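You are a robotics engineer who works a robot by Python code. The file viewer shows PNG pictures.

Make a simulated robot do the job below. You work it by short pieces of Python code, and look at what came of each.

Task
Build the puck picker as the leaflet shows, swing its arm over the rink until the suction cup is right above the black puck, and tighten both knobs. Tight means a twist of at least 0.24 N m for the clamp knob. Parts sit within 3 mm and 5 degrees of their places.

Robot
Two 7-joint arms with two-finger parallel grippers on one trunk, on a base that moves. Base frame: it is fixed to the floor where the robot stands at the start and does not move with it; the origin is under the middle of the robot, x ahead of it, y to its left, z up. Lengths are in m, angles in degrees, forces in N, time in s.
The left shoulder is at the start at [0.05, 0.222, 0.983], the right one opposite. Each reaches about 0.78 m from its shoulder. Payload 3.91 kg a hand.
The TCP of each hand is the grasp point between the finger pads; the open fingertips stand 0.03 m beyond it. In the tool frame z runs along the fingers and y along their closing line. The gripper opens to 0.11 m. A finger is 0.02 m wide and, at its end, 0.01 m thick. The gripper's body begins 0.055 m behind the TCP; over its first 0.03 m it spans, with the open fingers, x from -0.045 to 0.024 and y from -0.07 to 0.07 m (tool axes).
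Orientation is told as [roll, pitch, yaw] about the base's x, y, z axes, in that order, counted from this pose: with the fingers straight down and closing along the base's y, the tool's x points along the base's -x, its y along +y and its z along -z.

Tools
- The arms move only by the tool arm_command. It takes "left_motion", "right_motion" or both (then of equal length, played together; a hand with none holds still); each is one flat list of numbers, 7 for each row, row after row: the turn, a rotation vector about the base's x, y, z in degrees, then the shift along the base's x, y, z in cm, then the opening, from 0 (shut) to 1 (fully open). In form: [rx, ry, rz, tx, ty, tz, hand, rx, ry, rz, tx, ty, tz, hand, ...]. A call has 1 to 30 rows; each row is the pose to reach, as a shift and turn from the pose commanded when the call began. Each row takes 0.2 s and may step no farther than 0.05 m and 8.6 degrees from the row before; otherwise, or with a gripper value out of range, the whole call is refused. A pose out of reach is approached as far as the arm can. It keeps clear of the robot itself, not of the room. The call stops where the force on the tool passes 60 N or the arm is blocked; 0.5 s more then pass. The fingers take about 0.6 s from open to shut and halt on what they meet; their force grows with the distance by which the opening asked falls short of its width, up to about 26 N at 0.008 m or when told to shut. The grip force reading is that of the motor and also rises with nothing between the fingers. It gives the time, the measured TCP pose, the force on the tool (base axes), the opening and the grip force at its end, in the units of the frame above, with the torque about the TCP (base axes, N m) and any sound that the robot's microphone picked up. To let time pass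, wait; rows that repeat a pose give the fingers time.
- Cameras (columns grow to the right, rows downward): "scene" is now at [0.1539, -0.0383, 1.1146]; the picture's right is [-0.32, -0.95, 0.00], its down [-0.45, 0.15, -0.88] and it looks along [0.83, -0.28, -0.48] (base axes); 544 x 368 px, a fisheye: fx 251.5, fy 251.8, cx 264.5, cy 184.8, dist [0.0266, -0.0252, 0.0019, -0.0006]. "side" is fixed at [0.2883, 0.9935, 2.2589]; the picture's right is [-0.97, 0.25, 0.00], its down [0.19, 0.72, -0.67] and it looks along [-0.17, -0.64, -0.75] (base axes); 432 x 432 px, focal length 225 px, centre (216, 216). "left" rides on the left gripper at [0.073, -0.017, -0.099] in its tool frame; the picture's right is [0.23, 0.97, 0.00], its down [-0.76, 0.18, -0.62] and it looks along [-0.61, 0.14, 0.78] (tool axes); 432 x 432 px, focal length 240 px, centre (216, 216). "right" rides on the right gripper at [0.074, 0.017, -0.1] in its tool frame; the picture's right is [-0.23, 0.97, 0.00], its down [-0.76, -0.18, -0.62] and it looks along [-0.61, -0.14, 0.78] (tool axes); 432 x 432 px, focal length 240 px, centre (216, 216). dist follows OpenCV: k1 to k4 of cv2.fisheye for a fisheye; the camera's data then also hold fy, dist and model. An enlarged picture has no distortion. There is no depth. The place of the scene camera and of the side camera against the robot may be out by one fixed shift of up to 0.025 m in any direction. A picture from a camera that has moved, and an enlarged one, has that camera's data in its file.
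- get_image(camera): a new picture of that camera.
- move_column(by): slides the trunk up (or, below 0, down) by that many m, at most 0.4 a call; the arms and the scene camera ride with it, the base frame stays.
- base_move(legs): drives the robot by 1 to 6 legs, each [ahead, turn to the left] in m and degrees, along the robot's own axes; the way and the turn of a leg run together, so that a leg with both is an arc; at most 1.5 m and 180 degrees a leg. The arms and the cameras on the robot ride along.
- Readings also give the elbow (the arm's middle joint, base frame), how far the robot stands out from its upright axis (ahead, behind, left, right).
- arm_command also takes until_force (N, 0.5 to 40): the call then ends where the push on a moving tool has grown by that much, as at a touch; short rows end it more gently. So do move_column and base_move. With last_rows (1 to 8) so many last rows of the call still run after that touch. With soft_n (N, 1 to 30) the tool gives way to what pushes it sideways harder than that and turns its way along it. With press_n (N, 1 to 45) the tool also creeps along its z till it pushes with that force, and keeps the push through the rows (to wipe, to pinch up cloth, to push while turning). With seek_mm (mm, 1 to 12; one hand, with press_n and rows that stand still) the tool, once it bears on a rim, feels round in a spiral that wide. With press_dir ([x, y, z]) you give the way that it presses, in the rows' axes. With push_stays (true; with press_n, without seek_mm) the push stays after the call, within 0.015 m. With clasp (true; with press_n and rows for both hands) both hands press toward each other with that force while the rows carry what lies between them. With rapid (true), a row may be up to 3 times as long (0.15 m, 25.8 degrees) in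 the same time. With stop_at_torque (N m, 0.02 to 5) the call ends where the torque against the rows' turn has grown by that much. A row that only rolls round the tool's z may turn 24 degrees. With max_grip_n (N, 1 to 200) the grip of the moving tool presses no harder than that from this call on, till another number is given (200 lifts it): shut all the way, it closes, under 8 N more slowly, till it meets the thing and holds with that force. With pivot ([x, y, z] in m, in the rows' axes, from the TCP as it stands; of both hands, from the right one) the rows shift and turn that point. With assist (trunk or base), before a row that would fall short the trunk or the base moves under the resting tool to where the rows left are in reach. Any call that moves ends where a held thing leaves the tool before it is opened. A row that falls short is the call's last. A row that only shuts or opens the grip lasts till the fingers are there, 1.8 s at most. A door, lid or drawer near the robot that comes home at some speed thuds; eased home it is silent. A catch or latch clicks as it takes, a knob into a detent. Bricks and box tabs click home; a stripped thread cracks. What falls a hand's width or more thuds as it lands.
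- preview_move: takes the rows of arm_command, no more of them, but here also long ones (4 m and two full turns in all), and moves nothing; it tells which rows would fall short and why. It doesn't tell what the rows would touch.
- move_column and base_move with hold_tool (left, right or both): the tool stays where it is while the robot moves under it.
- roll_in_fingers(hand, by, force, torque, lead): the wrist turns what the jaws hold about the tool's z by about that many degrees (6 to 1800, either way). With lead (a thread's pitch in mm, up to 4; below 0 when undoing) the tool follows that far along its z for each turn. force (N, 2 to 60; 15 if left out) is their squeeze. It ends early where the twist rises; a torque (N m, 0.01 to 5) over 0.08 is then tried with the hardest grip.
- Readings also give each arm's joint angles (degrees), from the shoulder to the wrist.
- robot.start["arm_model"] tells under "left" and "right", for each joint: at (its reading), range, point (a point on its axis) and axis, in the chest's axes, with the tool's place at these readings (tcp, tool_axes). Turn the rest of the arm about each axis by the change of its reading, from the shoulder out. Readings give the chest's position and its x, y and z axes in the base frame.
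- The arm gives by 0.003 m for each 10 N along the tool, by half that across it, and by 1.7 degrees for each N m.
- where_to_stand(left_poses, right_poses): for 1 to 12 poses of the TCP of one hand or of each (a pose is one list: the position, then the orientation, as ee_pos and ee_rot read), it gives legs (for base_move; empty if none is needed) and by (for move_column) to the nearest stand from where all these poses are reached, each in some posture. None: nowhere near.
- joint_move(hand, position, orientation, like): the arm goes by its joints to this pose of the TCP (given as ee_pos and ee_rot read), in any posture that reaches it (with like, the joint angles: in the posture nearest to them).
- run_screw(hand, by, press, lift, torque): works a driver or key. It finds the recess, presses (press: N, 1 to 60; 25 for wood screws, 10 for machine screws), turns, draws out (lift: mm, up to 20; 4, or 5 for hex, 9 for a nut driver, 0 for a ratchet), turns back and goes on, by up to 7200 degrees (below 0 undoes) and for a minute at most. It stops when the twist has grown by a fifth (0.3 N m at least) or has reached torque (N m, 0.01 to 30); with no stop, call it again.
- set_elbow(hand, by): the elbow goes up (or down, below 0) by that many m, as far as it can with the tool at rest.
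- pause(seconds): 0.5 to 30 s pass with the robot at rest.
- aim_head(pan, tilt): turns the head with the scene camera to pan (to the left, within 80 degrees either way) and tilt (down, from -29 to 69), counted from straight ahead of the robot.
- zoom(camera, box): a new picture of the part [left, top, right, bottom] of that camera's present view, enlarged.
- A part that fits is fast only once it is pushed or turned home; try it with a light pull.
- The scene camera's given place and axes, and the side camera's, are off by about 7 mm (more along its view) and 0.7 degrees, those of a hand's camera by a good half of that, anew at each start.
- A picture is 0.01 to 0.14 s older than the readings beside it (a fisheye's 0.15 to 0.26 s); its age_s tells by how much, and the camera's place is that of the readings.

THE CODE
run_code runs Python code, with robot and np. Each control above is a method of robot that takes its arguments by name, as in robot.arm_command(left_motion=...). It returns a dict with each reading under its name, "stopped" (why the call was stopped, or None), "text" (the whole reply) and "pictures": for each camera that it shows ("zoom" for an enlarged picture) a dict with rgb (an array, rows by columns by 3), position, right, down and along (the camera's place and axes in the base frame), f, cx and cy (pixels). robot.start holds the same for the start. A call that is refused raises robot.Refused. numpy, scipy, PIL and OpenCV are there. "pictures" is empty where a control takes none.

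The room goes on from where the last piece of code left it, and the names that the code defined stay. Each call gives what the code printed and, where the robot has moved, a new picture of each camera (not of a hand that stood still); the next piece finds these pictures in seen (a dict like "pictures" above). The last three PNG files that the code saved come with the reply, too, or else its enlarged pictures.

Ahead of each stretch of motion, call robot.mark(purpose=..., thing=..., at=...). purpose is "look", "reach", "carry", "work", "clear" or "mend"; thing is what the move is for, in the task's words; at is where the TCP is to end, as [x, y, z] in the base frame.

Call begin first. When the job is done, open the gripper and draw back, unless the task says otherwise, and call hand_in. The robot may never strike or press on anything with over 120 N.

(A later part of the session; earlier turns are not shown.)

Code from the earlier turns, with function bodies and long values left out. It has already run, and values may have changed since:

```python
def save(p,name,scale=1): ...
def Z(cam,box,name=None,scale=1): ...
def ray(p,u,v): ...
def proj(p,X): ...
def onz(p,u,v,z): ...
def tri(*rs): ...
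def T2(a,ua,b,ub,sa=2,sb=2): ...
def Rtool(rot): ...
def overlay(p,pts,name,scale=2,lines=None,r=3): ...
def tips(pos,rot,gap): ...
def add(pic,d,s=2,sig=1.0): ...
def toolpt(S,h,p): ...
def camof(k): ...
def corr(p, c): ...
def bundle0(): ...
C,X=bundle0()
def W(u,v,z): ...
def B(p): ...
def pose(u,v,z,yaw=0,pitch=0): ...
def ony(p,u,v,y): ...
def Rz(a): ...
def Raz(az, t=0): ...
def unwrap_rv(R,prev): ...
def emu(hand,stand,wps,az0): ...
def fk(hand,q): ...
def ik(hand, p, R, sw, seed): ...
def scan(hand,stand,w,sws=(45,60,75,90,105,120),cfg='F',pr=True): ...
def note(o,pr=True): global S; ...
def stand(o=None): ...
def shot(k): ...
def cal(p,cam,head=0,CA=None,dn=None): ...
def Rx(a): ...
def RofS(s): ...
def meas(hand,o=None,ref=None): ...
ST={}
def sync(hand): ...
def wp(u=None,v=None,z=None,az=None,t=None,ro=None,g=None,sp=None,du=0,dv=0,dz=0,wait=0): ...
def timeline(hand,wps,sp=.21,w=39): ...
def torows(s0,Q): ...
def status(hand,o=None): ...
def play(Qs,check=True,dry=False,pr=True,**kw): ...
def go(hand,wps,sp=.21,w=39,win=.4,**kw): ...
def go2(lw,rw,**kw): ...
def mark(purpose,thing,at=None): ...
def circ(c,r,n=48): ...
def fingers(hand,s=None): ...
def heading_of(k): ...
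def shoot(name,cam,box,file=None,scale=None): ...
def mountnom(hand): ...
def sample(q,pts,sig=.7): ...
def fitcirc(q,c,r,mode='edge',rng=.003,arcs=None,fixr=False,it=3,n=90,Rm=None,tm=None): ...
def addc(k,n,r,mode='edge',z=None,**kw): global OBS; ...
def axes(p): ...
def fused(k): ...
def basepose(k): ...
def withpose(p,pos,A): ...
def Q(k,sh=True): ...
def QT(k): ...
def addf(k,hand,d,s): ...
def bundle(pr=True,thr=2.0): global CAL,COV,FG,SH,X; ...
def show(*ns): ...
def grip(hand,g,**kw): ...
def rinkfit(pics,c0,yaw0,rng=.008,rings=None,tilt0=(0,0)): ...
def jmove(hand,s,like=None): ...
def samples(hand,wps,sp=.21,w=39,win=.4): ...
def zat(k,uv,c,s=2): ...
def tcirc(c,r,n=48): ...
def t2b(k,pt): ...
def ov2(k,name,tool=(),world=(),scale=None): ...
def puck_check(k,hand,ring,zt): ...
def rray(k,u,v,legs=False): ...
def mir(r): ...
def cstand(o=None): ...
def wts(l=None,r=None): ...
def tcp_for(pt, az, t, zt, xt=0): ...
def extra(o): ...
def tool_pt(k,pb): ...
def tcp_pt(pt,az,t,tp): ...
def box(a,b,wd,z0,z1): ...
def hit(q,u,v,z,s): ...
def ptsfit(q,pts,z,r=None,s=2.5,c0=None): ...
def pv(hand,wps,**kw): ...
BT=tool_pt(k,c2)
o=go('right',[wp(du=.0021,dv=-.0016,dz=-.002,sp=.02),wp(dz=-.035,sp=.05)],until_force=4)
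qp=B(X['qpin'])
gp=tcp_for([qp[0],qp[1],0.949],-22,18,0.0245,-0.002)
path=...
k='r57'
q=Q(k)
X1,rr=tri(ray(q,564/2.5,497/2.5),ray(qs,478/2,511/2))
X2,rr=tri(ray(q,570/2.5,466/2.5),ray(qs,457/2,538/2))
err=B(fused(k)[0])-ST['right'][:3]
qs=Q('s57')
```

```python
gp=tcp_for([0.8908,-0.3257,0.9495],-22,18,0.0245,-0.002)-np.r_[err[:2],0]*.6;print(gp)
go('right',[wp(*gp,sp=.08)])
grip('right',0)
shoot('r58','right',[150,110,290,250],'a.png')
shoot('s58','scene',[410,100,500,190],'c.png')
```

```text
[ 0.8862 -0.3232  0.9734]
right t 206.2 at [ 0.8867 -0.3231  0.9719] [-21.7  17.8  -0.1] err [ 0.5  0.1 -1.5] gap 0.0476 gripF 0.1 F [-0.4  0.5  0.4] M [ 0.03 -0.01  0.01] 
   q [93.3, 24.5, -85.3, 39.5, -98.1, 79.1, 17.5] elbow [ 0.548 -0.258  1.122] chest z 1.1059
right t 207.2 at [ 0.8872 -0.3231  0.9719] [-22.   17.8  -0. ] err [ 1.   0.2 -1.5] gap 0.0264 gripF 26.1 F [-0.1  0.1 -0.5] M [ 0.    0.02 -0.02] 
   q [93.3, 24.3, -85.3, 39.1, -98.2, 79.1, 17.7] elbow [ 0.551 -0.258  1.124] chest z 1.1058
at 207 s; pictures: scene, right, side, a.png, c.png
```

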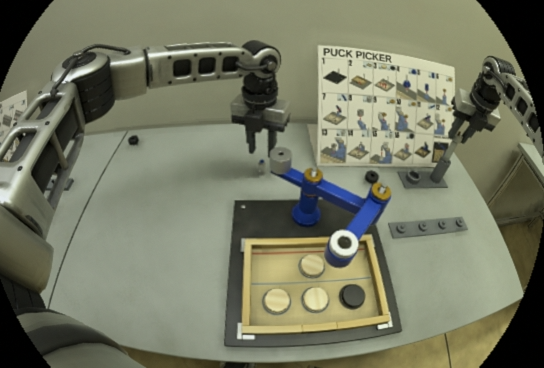

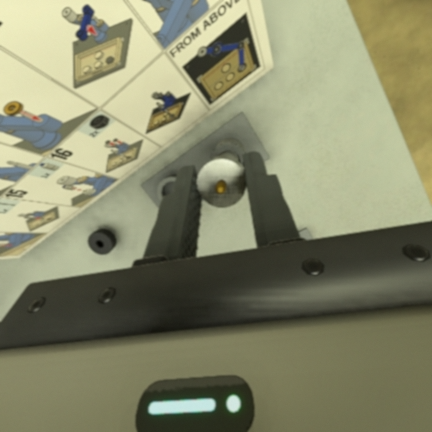

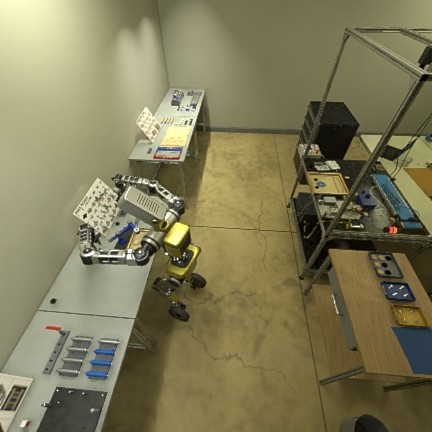

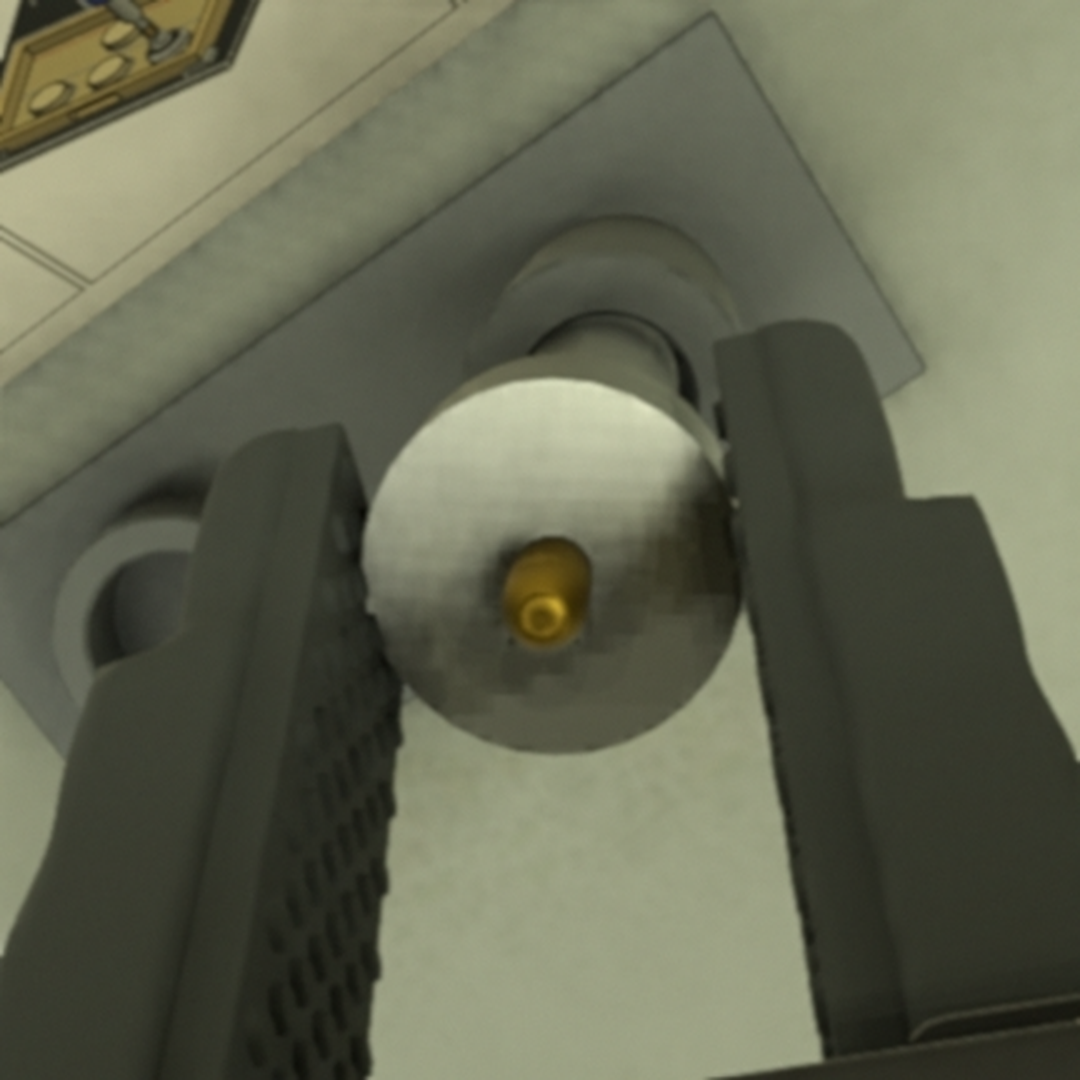

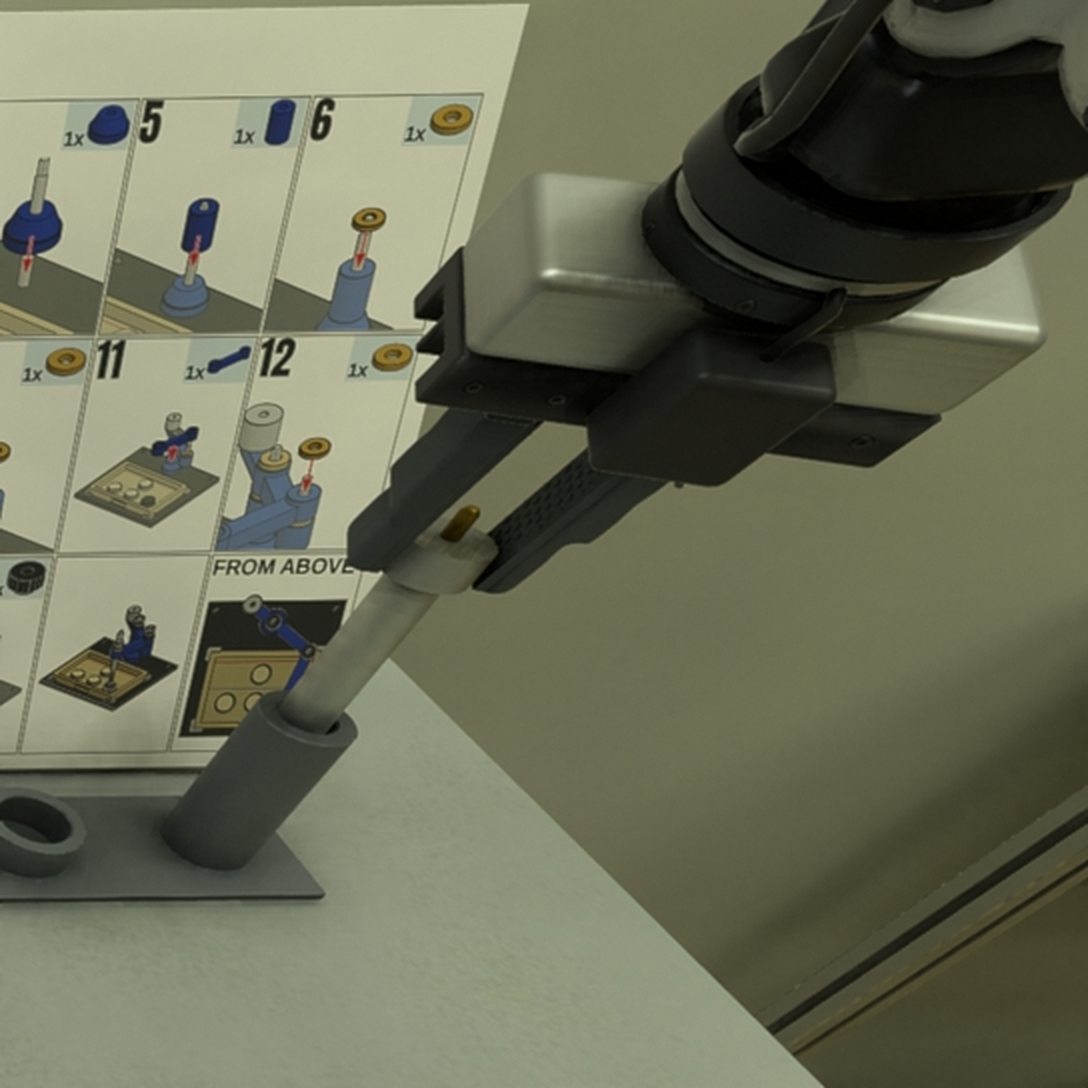

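```python
k='r58';q=Q(k)
f,res=ptsfit(q,[(363,565),(385,470),(450,402),(545,378),(650,405),(720,475),(744,570),(715,670),(640,735),(555,752),(465,730),(400,675)],0.956,c0=qp);print(f,res)
QH=tool_pt(k,[f[0],f[1],0.956]);QC=tool_pt(k,[f[0],f[1],0.8026]);print(QH.round(4),QC.round(4))
BU=np.array([0.6315,0.0452,0.966])
AZQ=85
hov=tcp_pt(BU+[0,0,.009],AZQ,18,QC);print(hov)
path=[wp(dz=.095,sp=.1),wp(0.82,-0.24,1.15,0),wp(0.68,-0.05,1.165,60),wp(hov[0],hov[1],1.16,AZQ),wp(*hov,sp=.1)]
go('right',path,dry=True)
pv('right',path+[wp(dz=-.15)])
```

```text
[ 0.8924 -0.3251  0.014 ] 0.187
[ 0.0004 -0.0001  0.0169] [-0.0465 -0.      0.163 ]
[0.631  0.0391 1.1444]
22 rows every row is in reach
26 every row is in reach
at 207 s; pictures: scene, side
```

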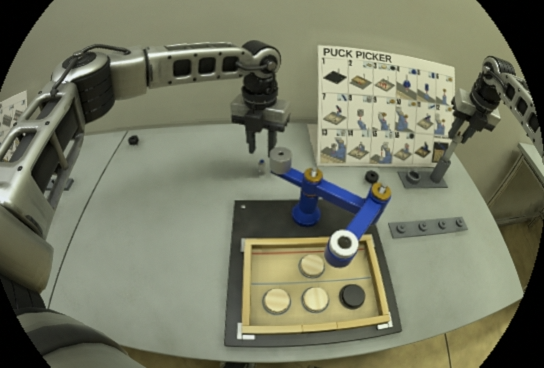

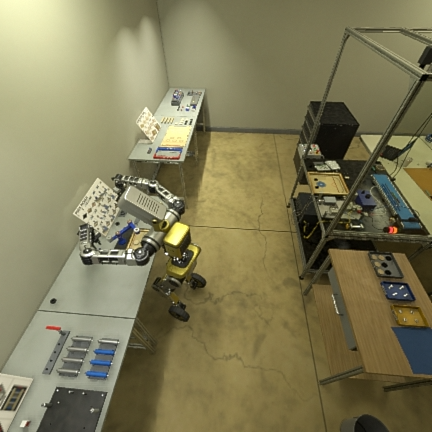

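```python
path=[wp(dz=.115,sp=.11),wp(0.82,-0.24,1.155,0),wp(0.68,-0.05,1.165,60),wp(hov[0],hov[1],1.16,AZQ),wp(*hov,sp=.1)]
mark('carry','quill',hov-[0,0,.15])
go('right',path)
shoot('r59','right',[160,110,290,240],'a.png')
shoot('s59','scene',[290,120,450,280],'b.png')
shoot('s59z','scene',[310,195,385,270],'c.png')
```

```text
right t 212.1 at [0.632  0.0404 1.1432] [84.6 18.   0.2] err [ 1.   1.3 -1.2] gap 0.0264 gripF 25.8 F [ 0.4 -0.3 -2.1] M [0.03 0.01 0.01] 
   q [104.9, 24.5, -62.5, 107.6, -60.7, 98.8, -10.3] elbow [ 0.538 -0.256  1.189] chest z 1.1084
at 212 s; pictures: scene, right, side, a.png, b.png, c.png
```

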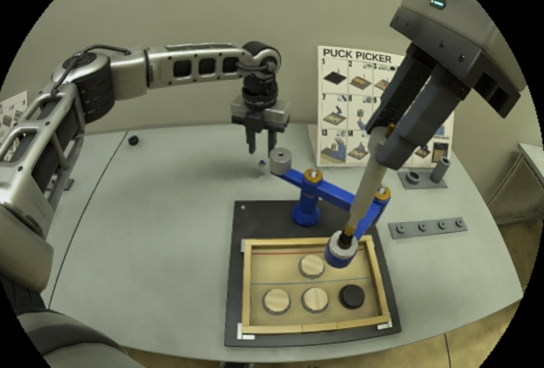

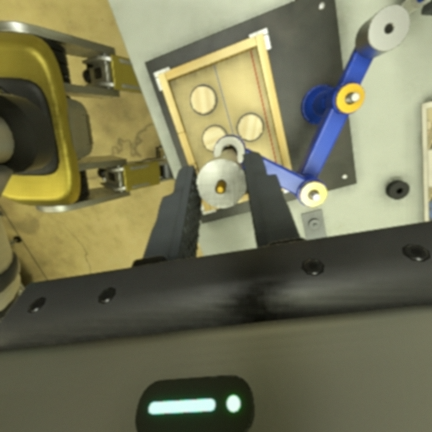

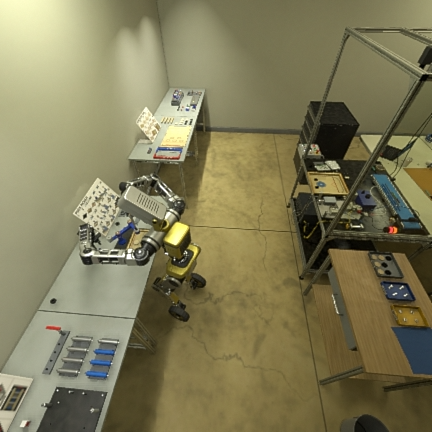

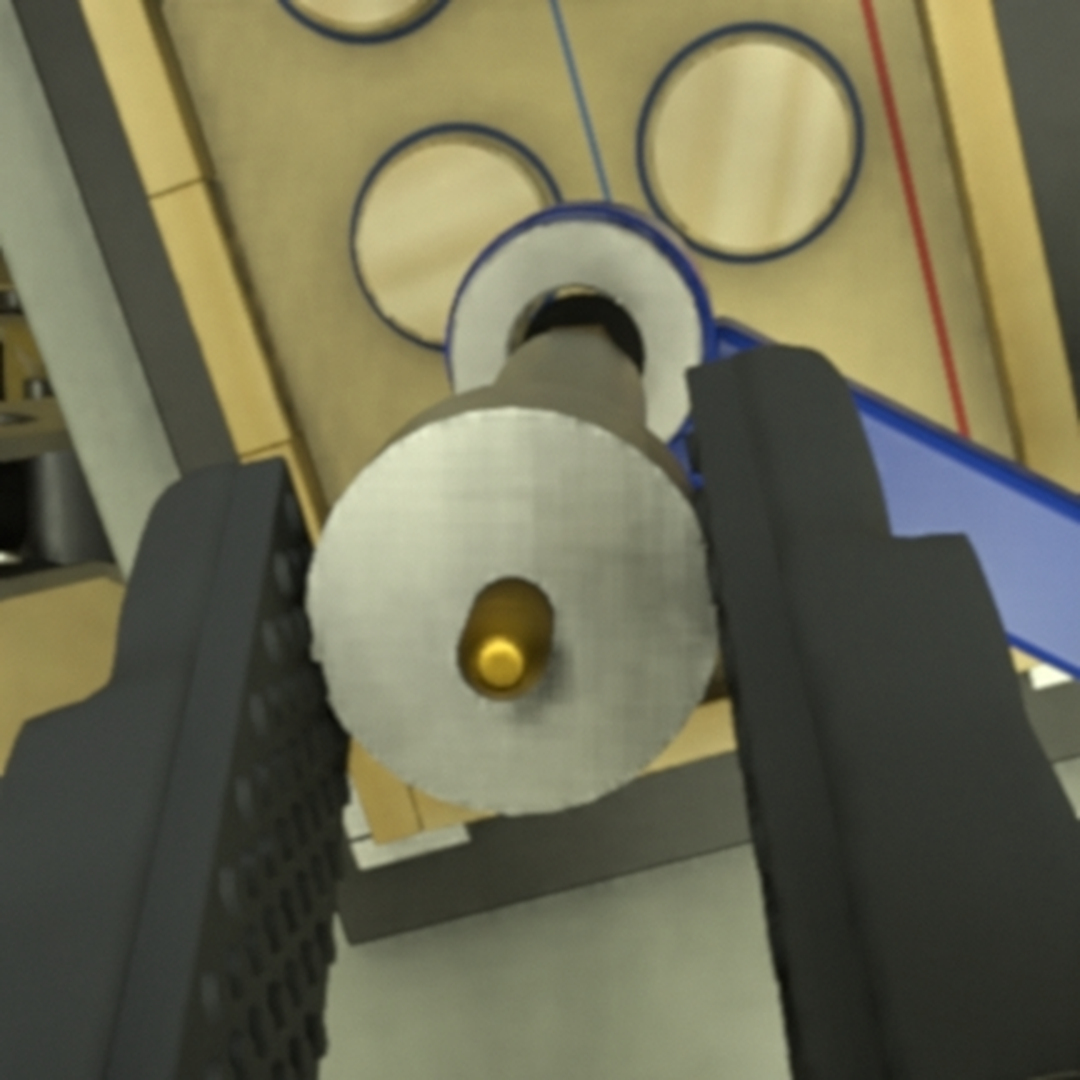

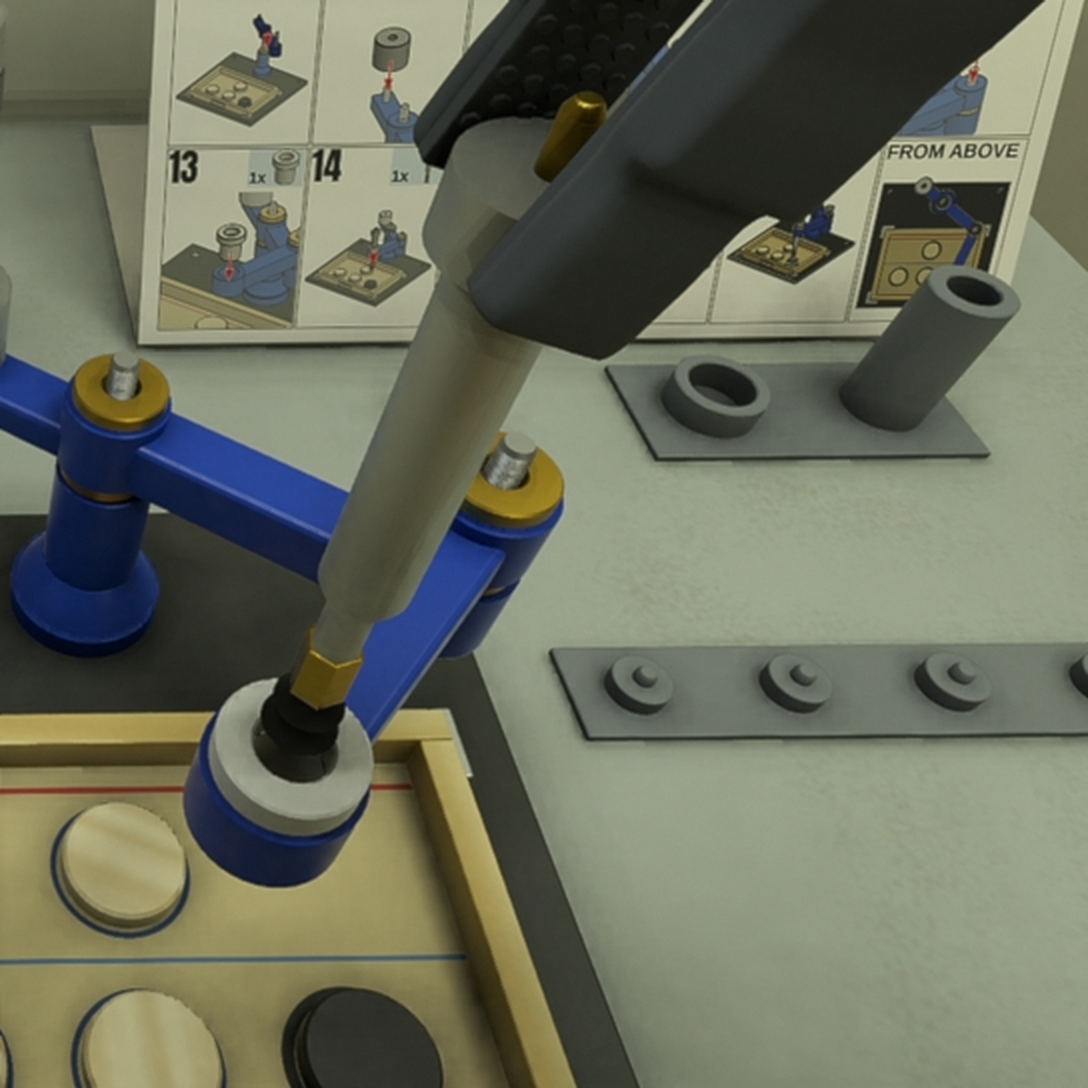

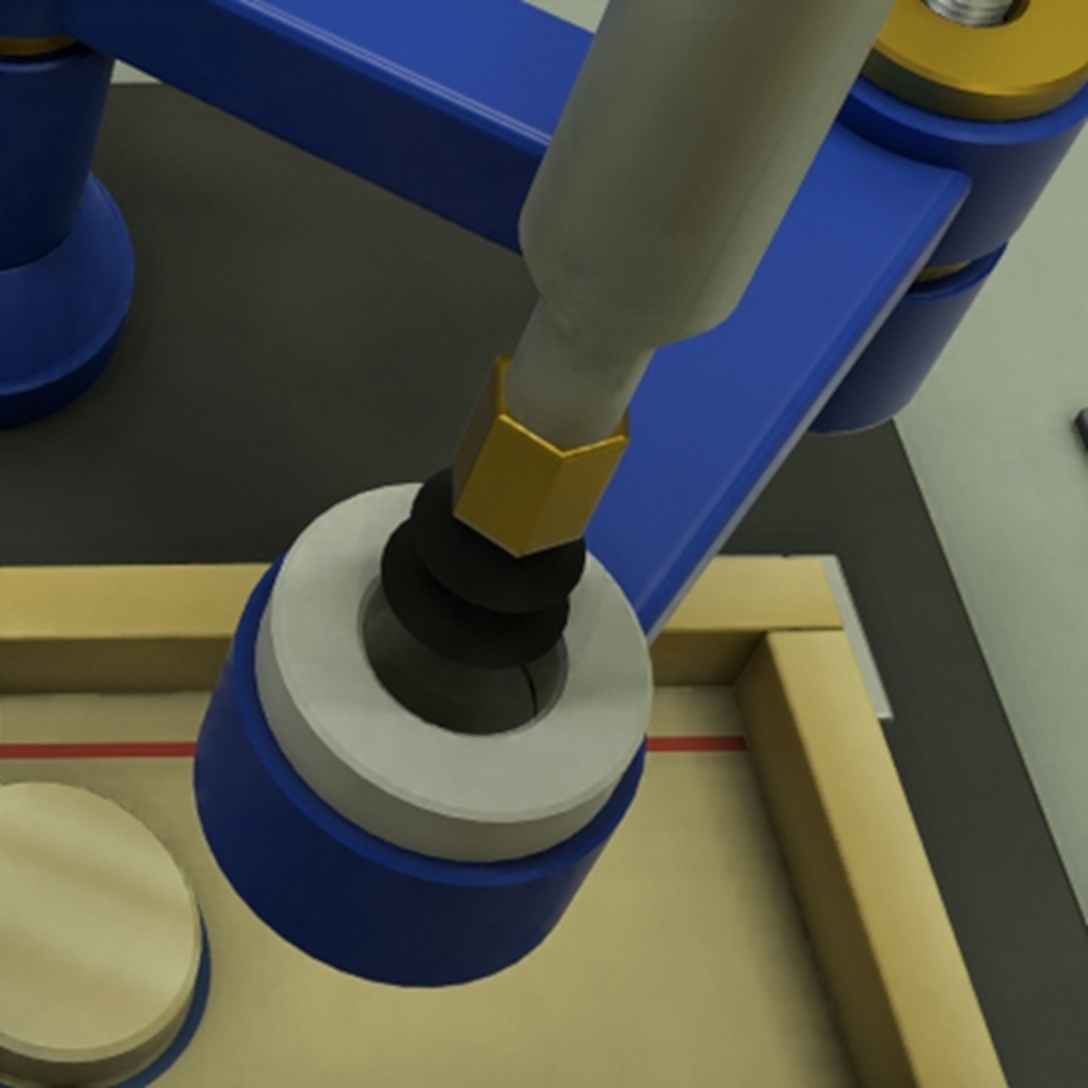

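```python
shoot('r59z','right',[205,128,255,178],'a.png')
k='r59z';q=Q(k);qs=Q('s59z')
hd=t2b(k,QH);cu=t2b(k,QC);print('pred head, cup',hd.round(4),cu.round(4))
cb,r,res,e=fitcirc(q,BU,0.0093,'up',.002,arcs=[(20,170)]);print('hand: bore',cb.round(4),r,res)
cb2,r,res,e=fitcirc(q,cb,0.018,'down',.0015,arcs=[(-20,190)]);print('hand: flange',cb2.round(4),r,res)
cc,r,res,e=fitcirc(q,cu,0.008,'up',.002,arcs=[(20,140)]);print('hand: cup',cc.round(4),r,res)
sb,r,res,e=fitcirc(qs,BU,0.0093,'up',.0015,arcs=[(70,250)]);print('scene: bore',sb.round(4),r,res)
pp=[(400,527),(384,550),(382,580),(400,618),(440,650),(490,667),(535,660),(563,635),(570,605)]
for z in [cu[2],cu[2]+.002,cu[2]+.004]: print('scene cup',z,ptsfit(qs,pp,z,s=2,c0=BU))
q1=Q('r59')
f,res=ptsfit(q1,[(306,605),(330,510),(400,437),(505,408),(615,437),(690,510),(719,620),(690,720),(610,795),(525,814),(430,795),(345,725)],hd[2],c0=hd);print('head',f,res)
```

```text
pred head, cup [0.6329 0.0458 1.1272] [0.6326 0.0463 0.9738]
hand: bore [0.6314 0.0452 0.966 ] 0.0098278532578099 0.07191719669055827
hand: flange [0.6317 0.0452 0.966 ] 0.018056507821848634 0.040284804600335816
hand: cup [0.6317 0.0436 0.9738] 0.010975994879783242 0.19670004136693175
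scene: bore [0.6316 0.0451 0.966 ] 0.009781060255936416 0.07885716454112367
scene cup 0.973821656110013 (array([0.6336, 0.0452, 0.0088]), np.float64(0.206))
scene cup 0.975821656110013 (array([0.6324, 0.046 , 0.0087]), np.float64(0.204))
scene cup 0.977821656110013 (array([0.6313, 0.0467, 0.0086]), np.float64(0.203))
head [0.6329 0.0456 0.014 ] 0.208
at 212 s; pictures: a.png
```

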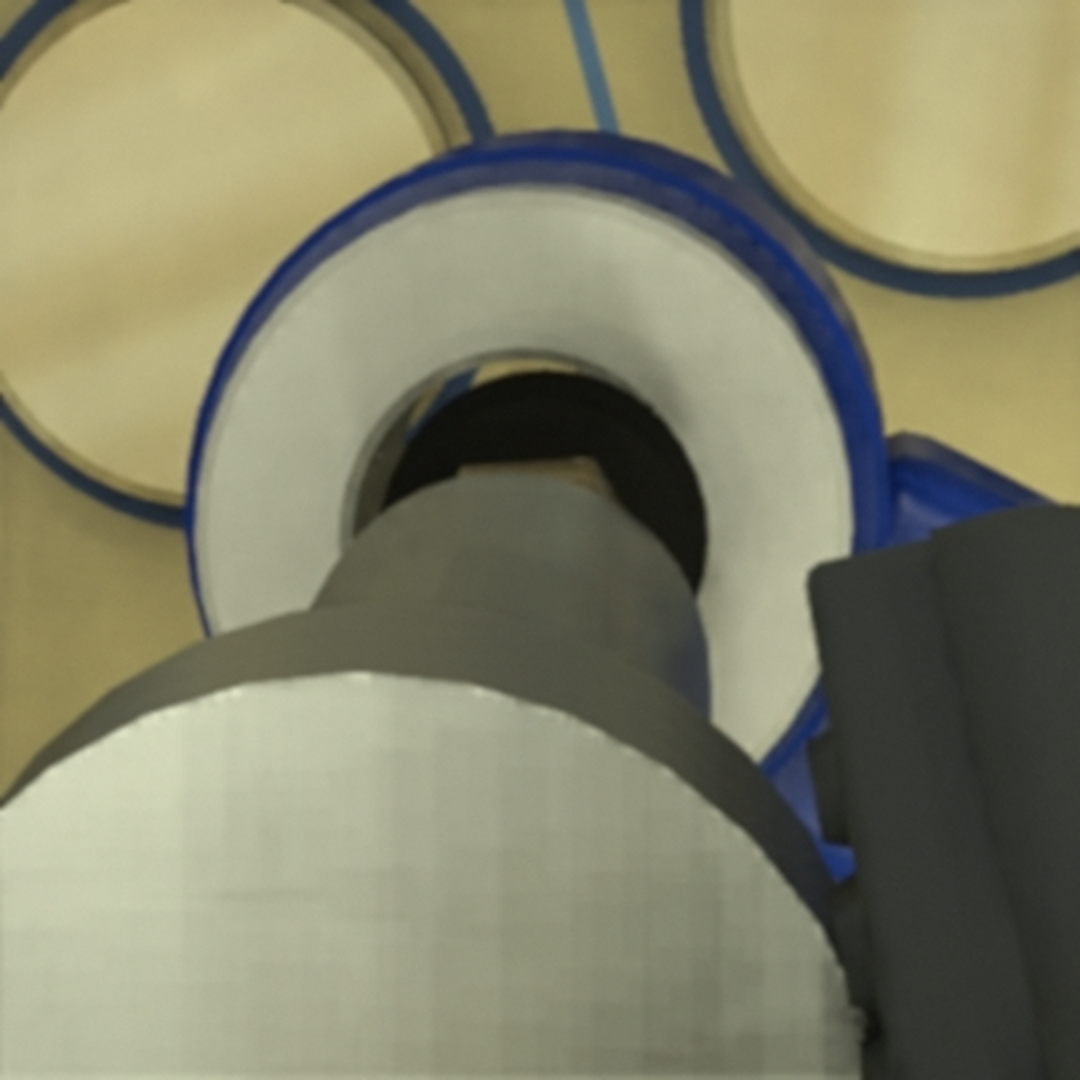

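```python
pp2=[(383,508),(405,450),(440,410),(490,381),(545,370),(600,378),(650,408),(690,460),(706,520),(702,575)]
for z in [cu[2],cu[2]+.002]: print('hand cup',z,ptsfit(q,pp2,z,c0=BU),ptsfit(q,pp2,z,.0087,c0=BU))
```

```text
hand cup 0.973821656110013 (array([0.6332, 0.0454, 0.0087]), np.float64(0.062)) (array([0.6332, 0.0454]), np.float64(0.064))
hand cup 0.975821656110013 (array([0.6333, 0.0456, 0.0087]), np.float64(0.062)) (array([0.6333, 0.0455]), np.float64(0.065))
at 212 s; pictures: none, as the robot has not moved
```

```python
o=go('right',[wp(du=-.0018,dv=-.0002,dz=-.002,sp=.015),wp(dz=-.075,sp=.06)],until_force=5)
print(o['stopped'])
shoot('r60','right',[160,110,290,240],'a.png')
shoot('s60','scene',[290,150,420,290],'b.png')
print(t2b('r60',QH),t2b('r60',QC))
```

```text
right t 215.8 at [0.6302 0.0401 1.066 ] [85.  18.   0.1] err [ 1.   1.2 -1.4] gap 0.0264 gripF 25.6 F [ 0.6 -1.3 -0.7] M [0.   0.   0.04] 
   q [97.1, 28.2, -68.3, 117.4, -68.6, 91.2, -10.4] elbow [ 0.534 -0.275  1.151] chest z 1.1069
None
[0.6302 0.0457 1.0502] [0.6301 0.0463 0.8968]
at 216 s; pictures: scene, right, side, a.png, b.png
```

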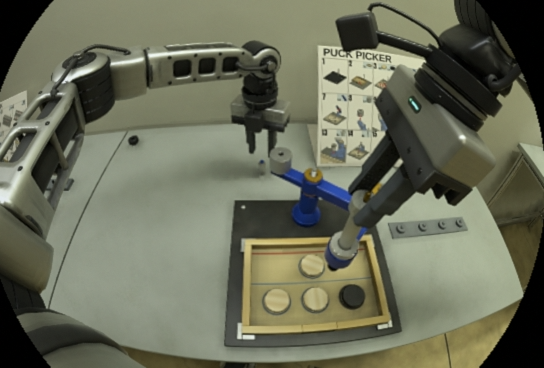

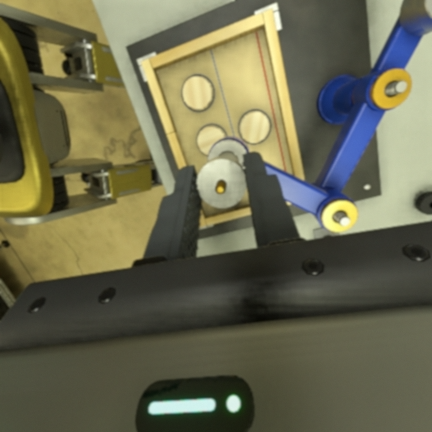

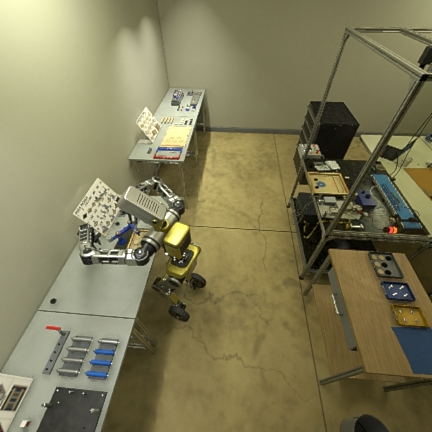

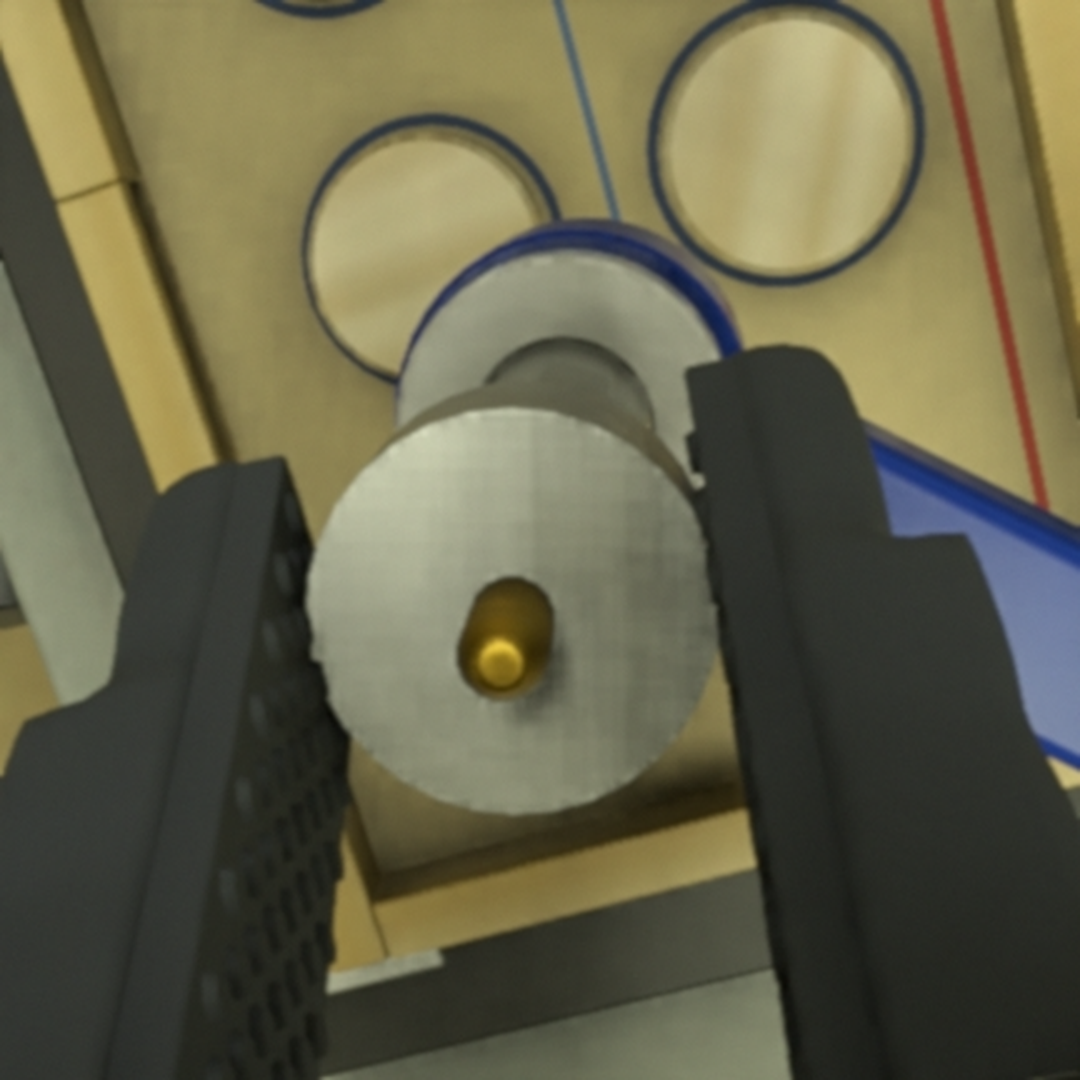

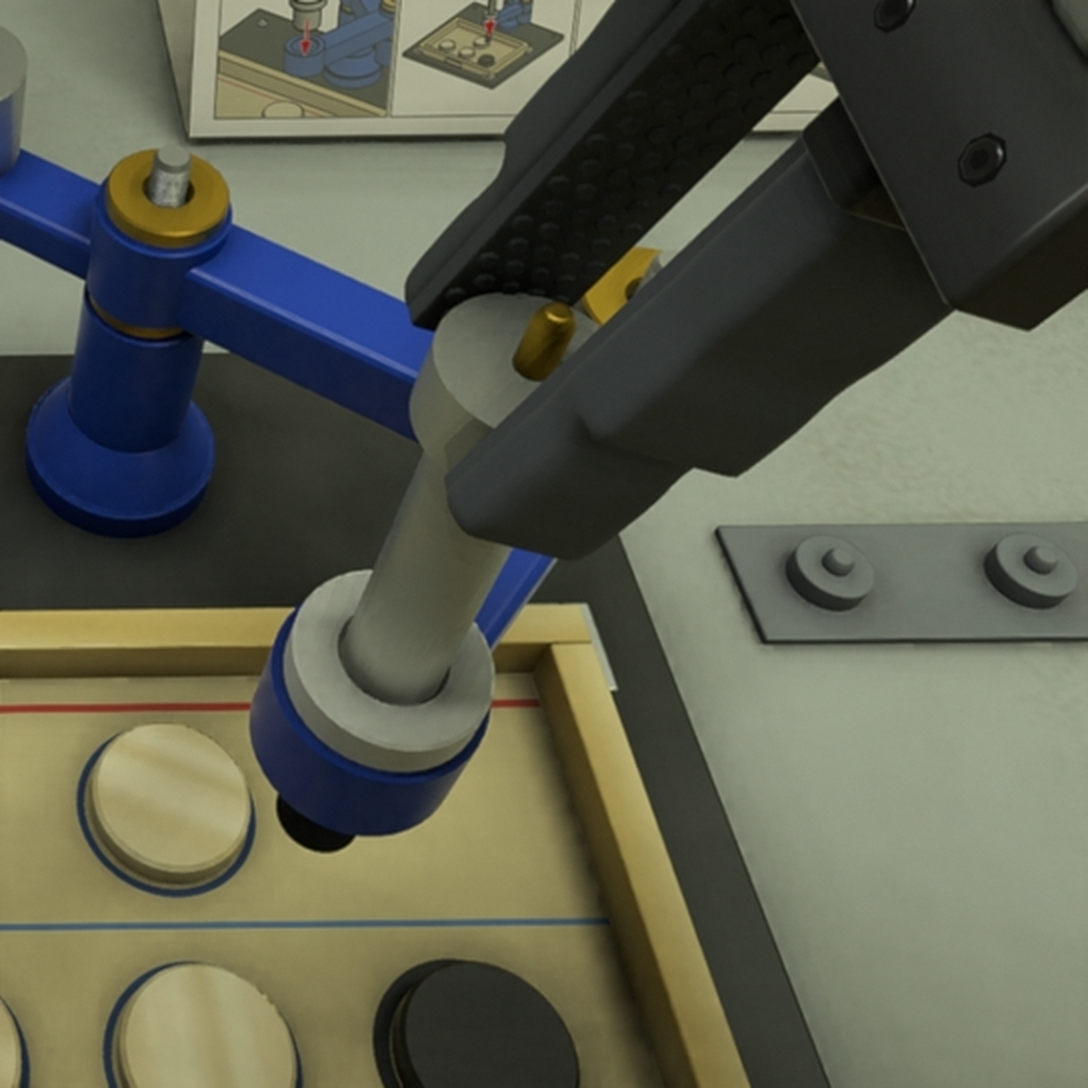

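```python
o=go('right',[wp(du=.001,dv=-.003,dz=-.071,sp=.06)],until_force=4)
print(o['stopped'])
shoot('r61','right',[160,110,290,240],'a.png')
shoot('s61','scene',[290,200,390,320],'b.png')
print(t2b('r61',QH),t2b('r61',QC))
```

```text
right t 219.1 at [0.631  0.0372 0.9984] [85.2 18.1  0.1] err [0.8 1.3 2. ] gap 0.0264 gripF 25.8 F [0.2 0.6 2. ] M [-0.01 -0.03  0.01] 
   q [89.2, 30.7, -74.0, 122.4, -78.4, 85.8, -11.6] elbow [ 0.527 -0.28   1.109] chest z 1.107
None
[0.6315 0.0424 0.9824] [0.6314 0.0432 0.829 ]
at 219 s; pictures: scene, right, side, a.png, b.png
```

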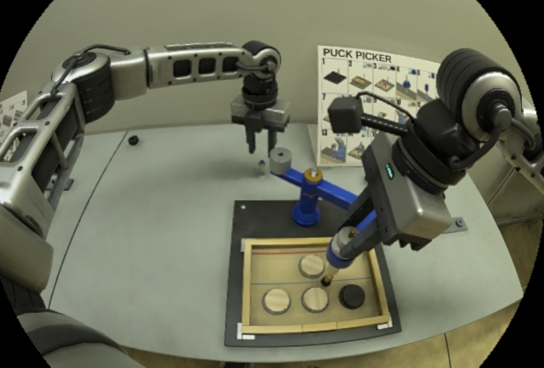

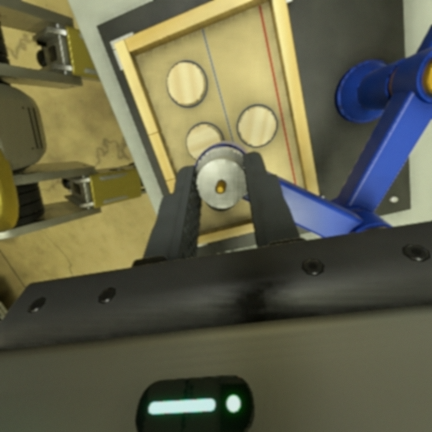

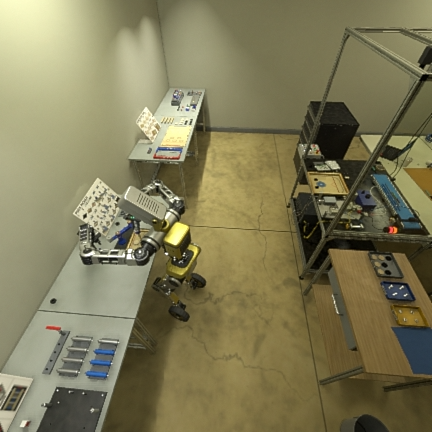

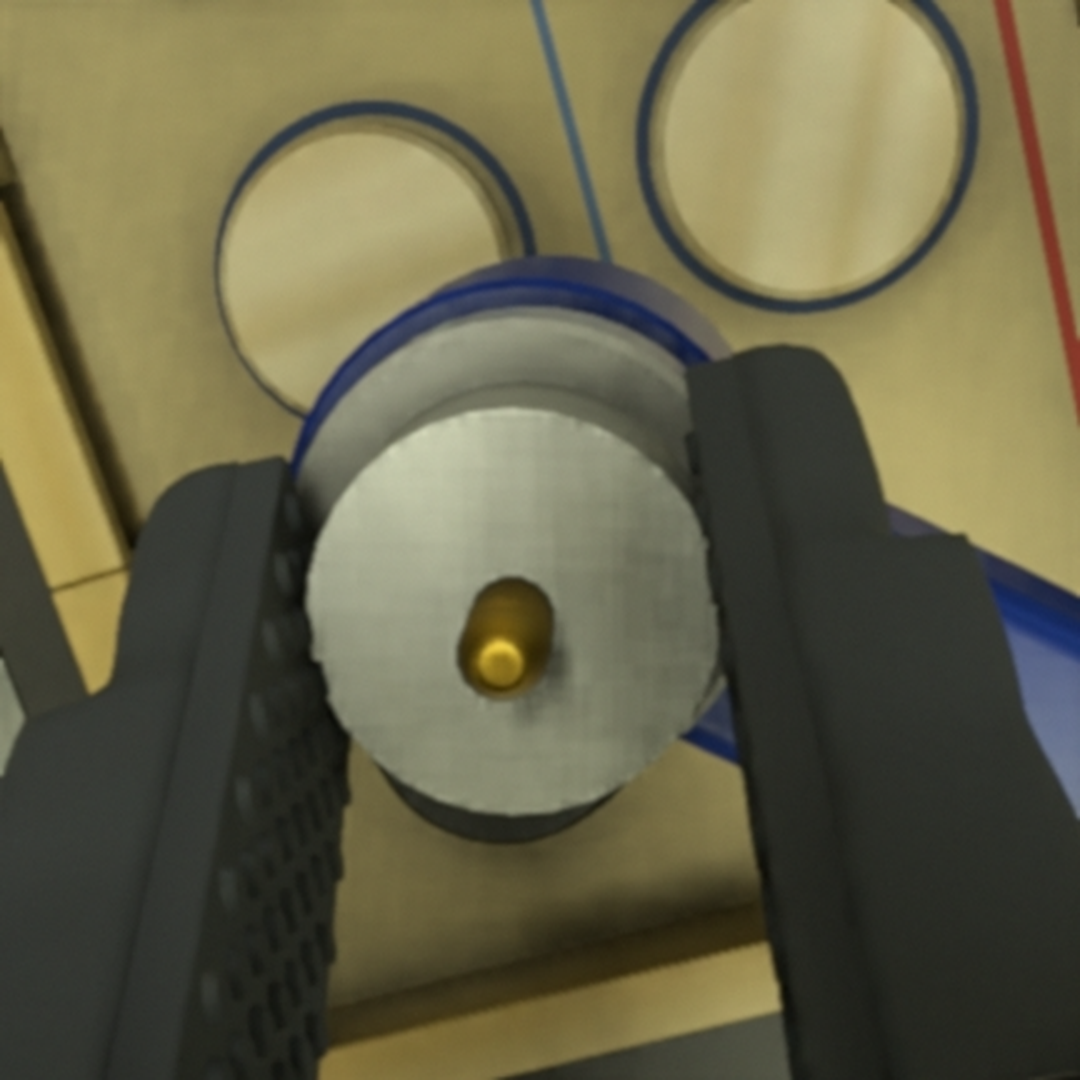

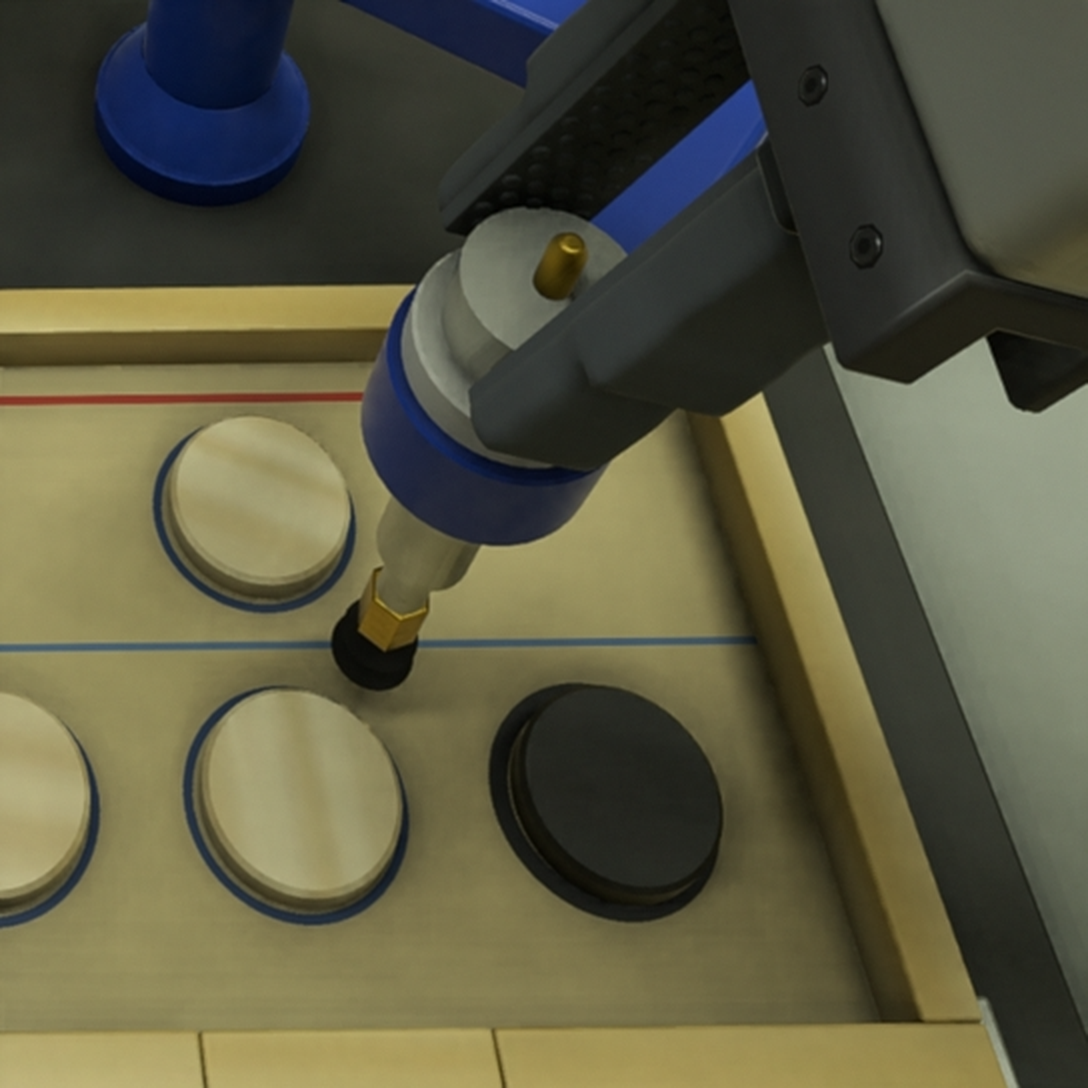

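```python
mark('clear','quill',[0.63,0.03,1.04])
q=ST['right'].copy();q[2]+=.001;q[6]=.046
play({'right':np.array([q,q,q])},check=False,pr=False)
kr=B(X['knobR'])
path=[wp(dz=.045,dv=-.004),wp(0.73,-0.09,1.04,30,8,g=0.052),wp(0.87,-0.125,0.96,-35,0),wp(kr[0],kr[1],0.92),wp(z=0.875)]
go('right',path,dry=True)
mark('reach','knob',[kr[0],kr[1],0.833])
go('right',path)
shoot('r62','right',[160,110,290,240],'a.png')
shoot('s62','scene',[290,200,390,320],'b.png')
shoot('l62','left',[170,110,260,200],'c.png')
```

```text
21 rows every row is in reach
right t 224.4 at [ 0.8903 -0.1211  0.874 ] [-35.2   0.    0.1] err [-1.5 -0.6 -1. ] gap 0.0519 gripF 0.1 F [ 0.5  0.1 -0.4] M [0.   0.02 0.01] 
   q [85.5, 1.0, -90.2, 30.5, -91.9, 86.1, 45.3] elbow [ 0.605 -0.155  1.085] chest z 1.1084
at 224 s; pictures: scene, right, side, a.png, b.png, c.png
```

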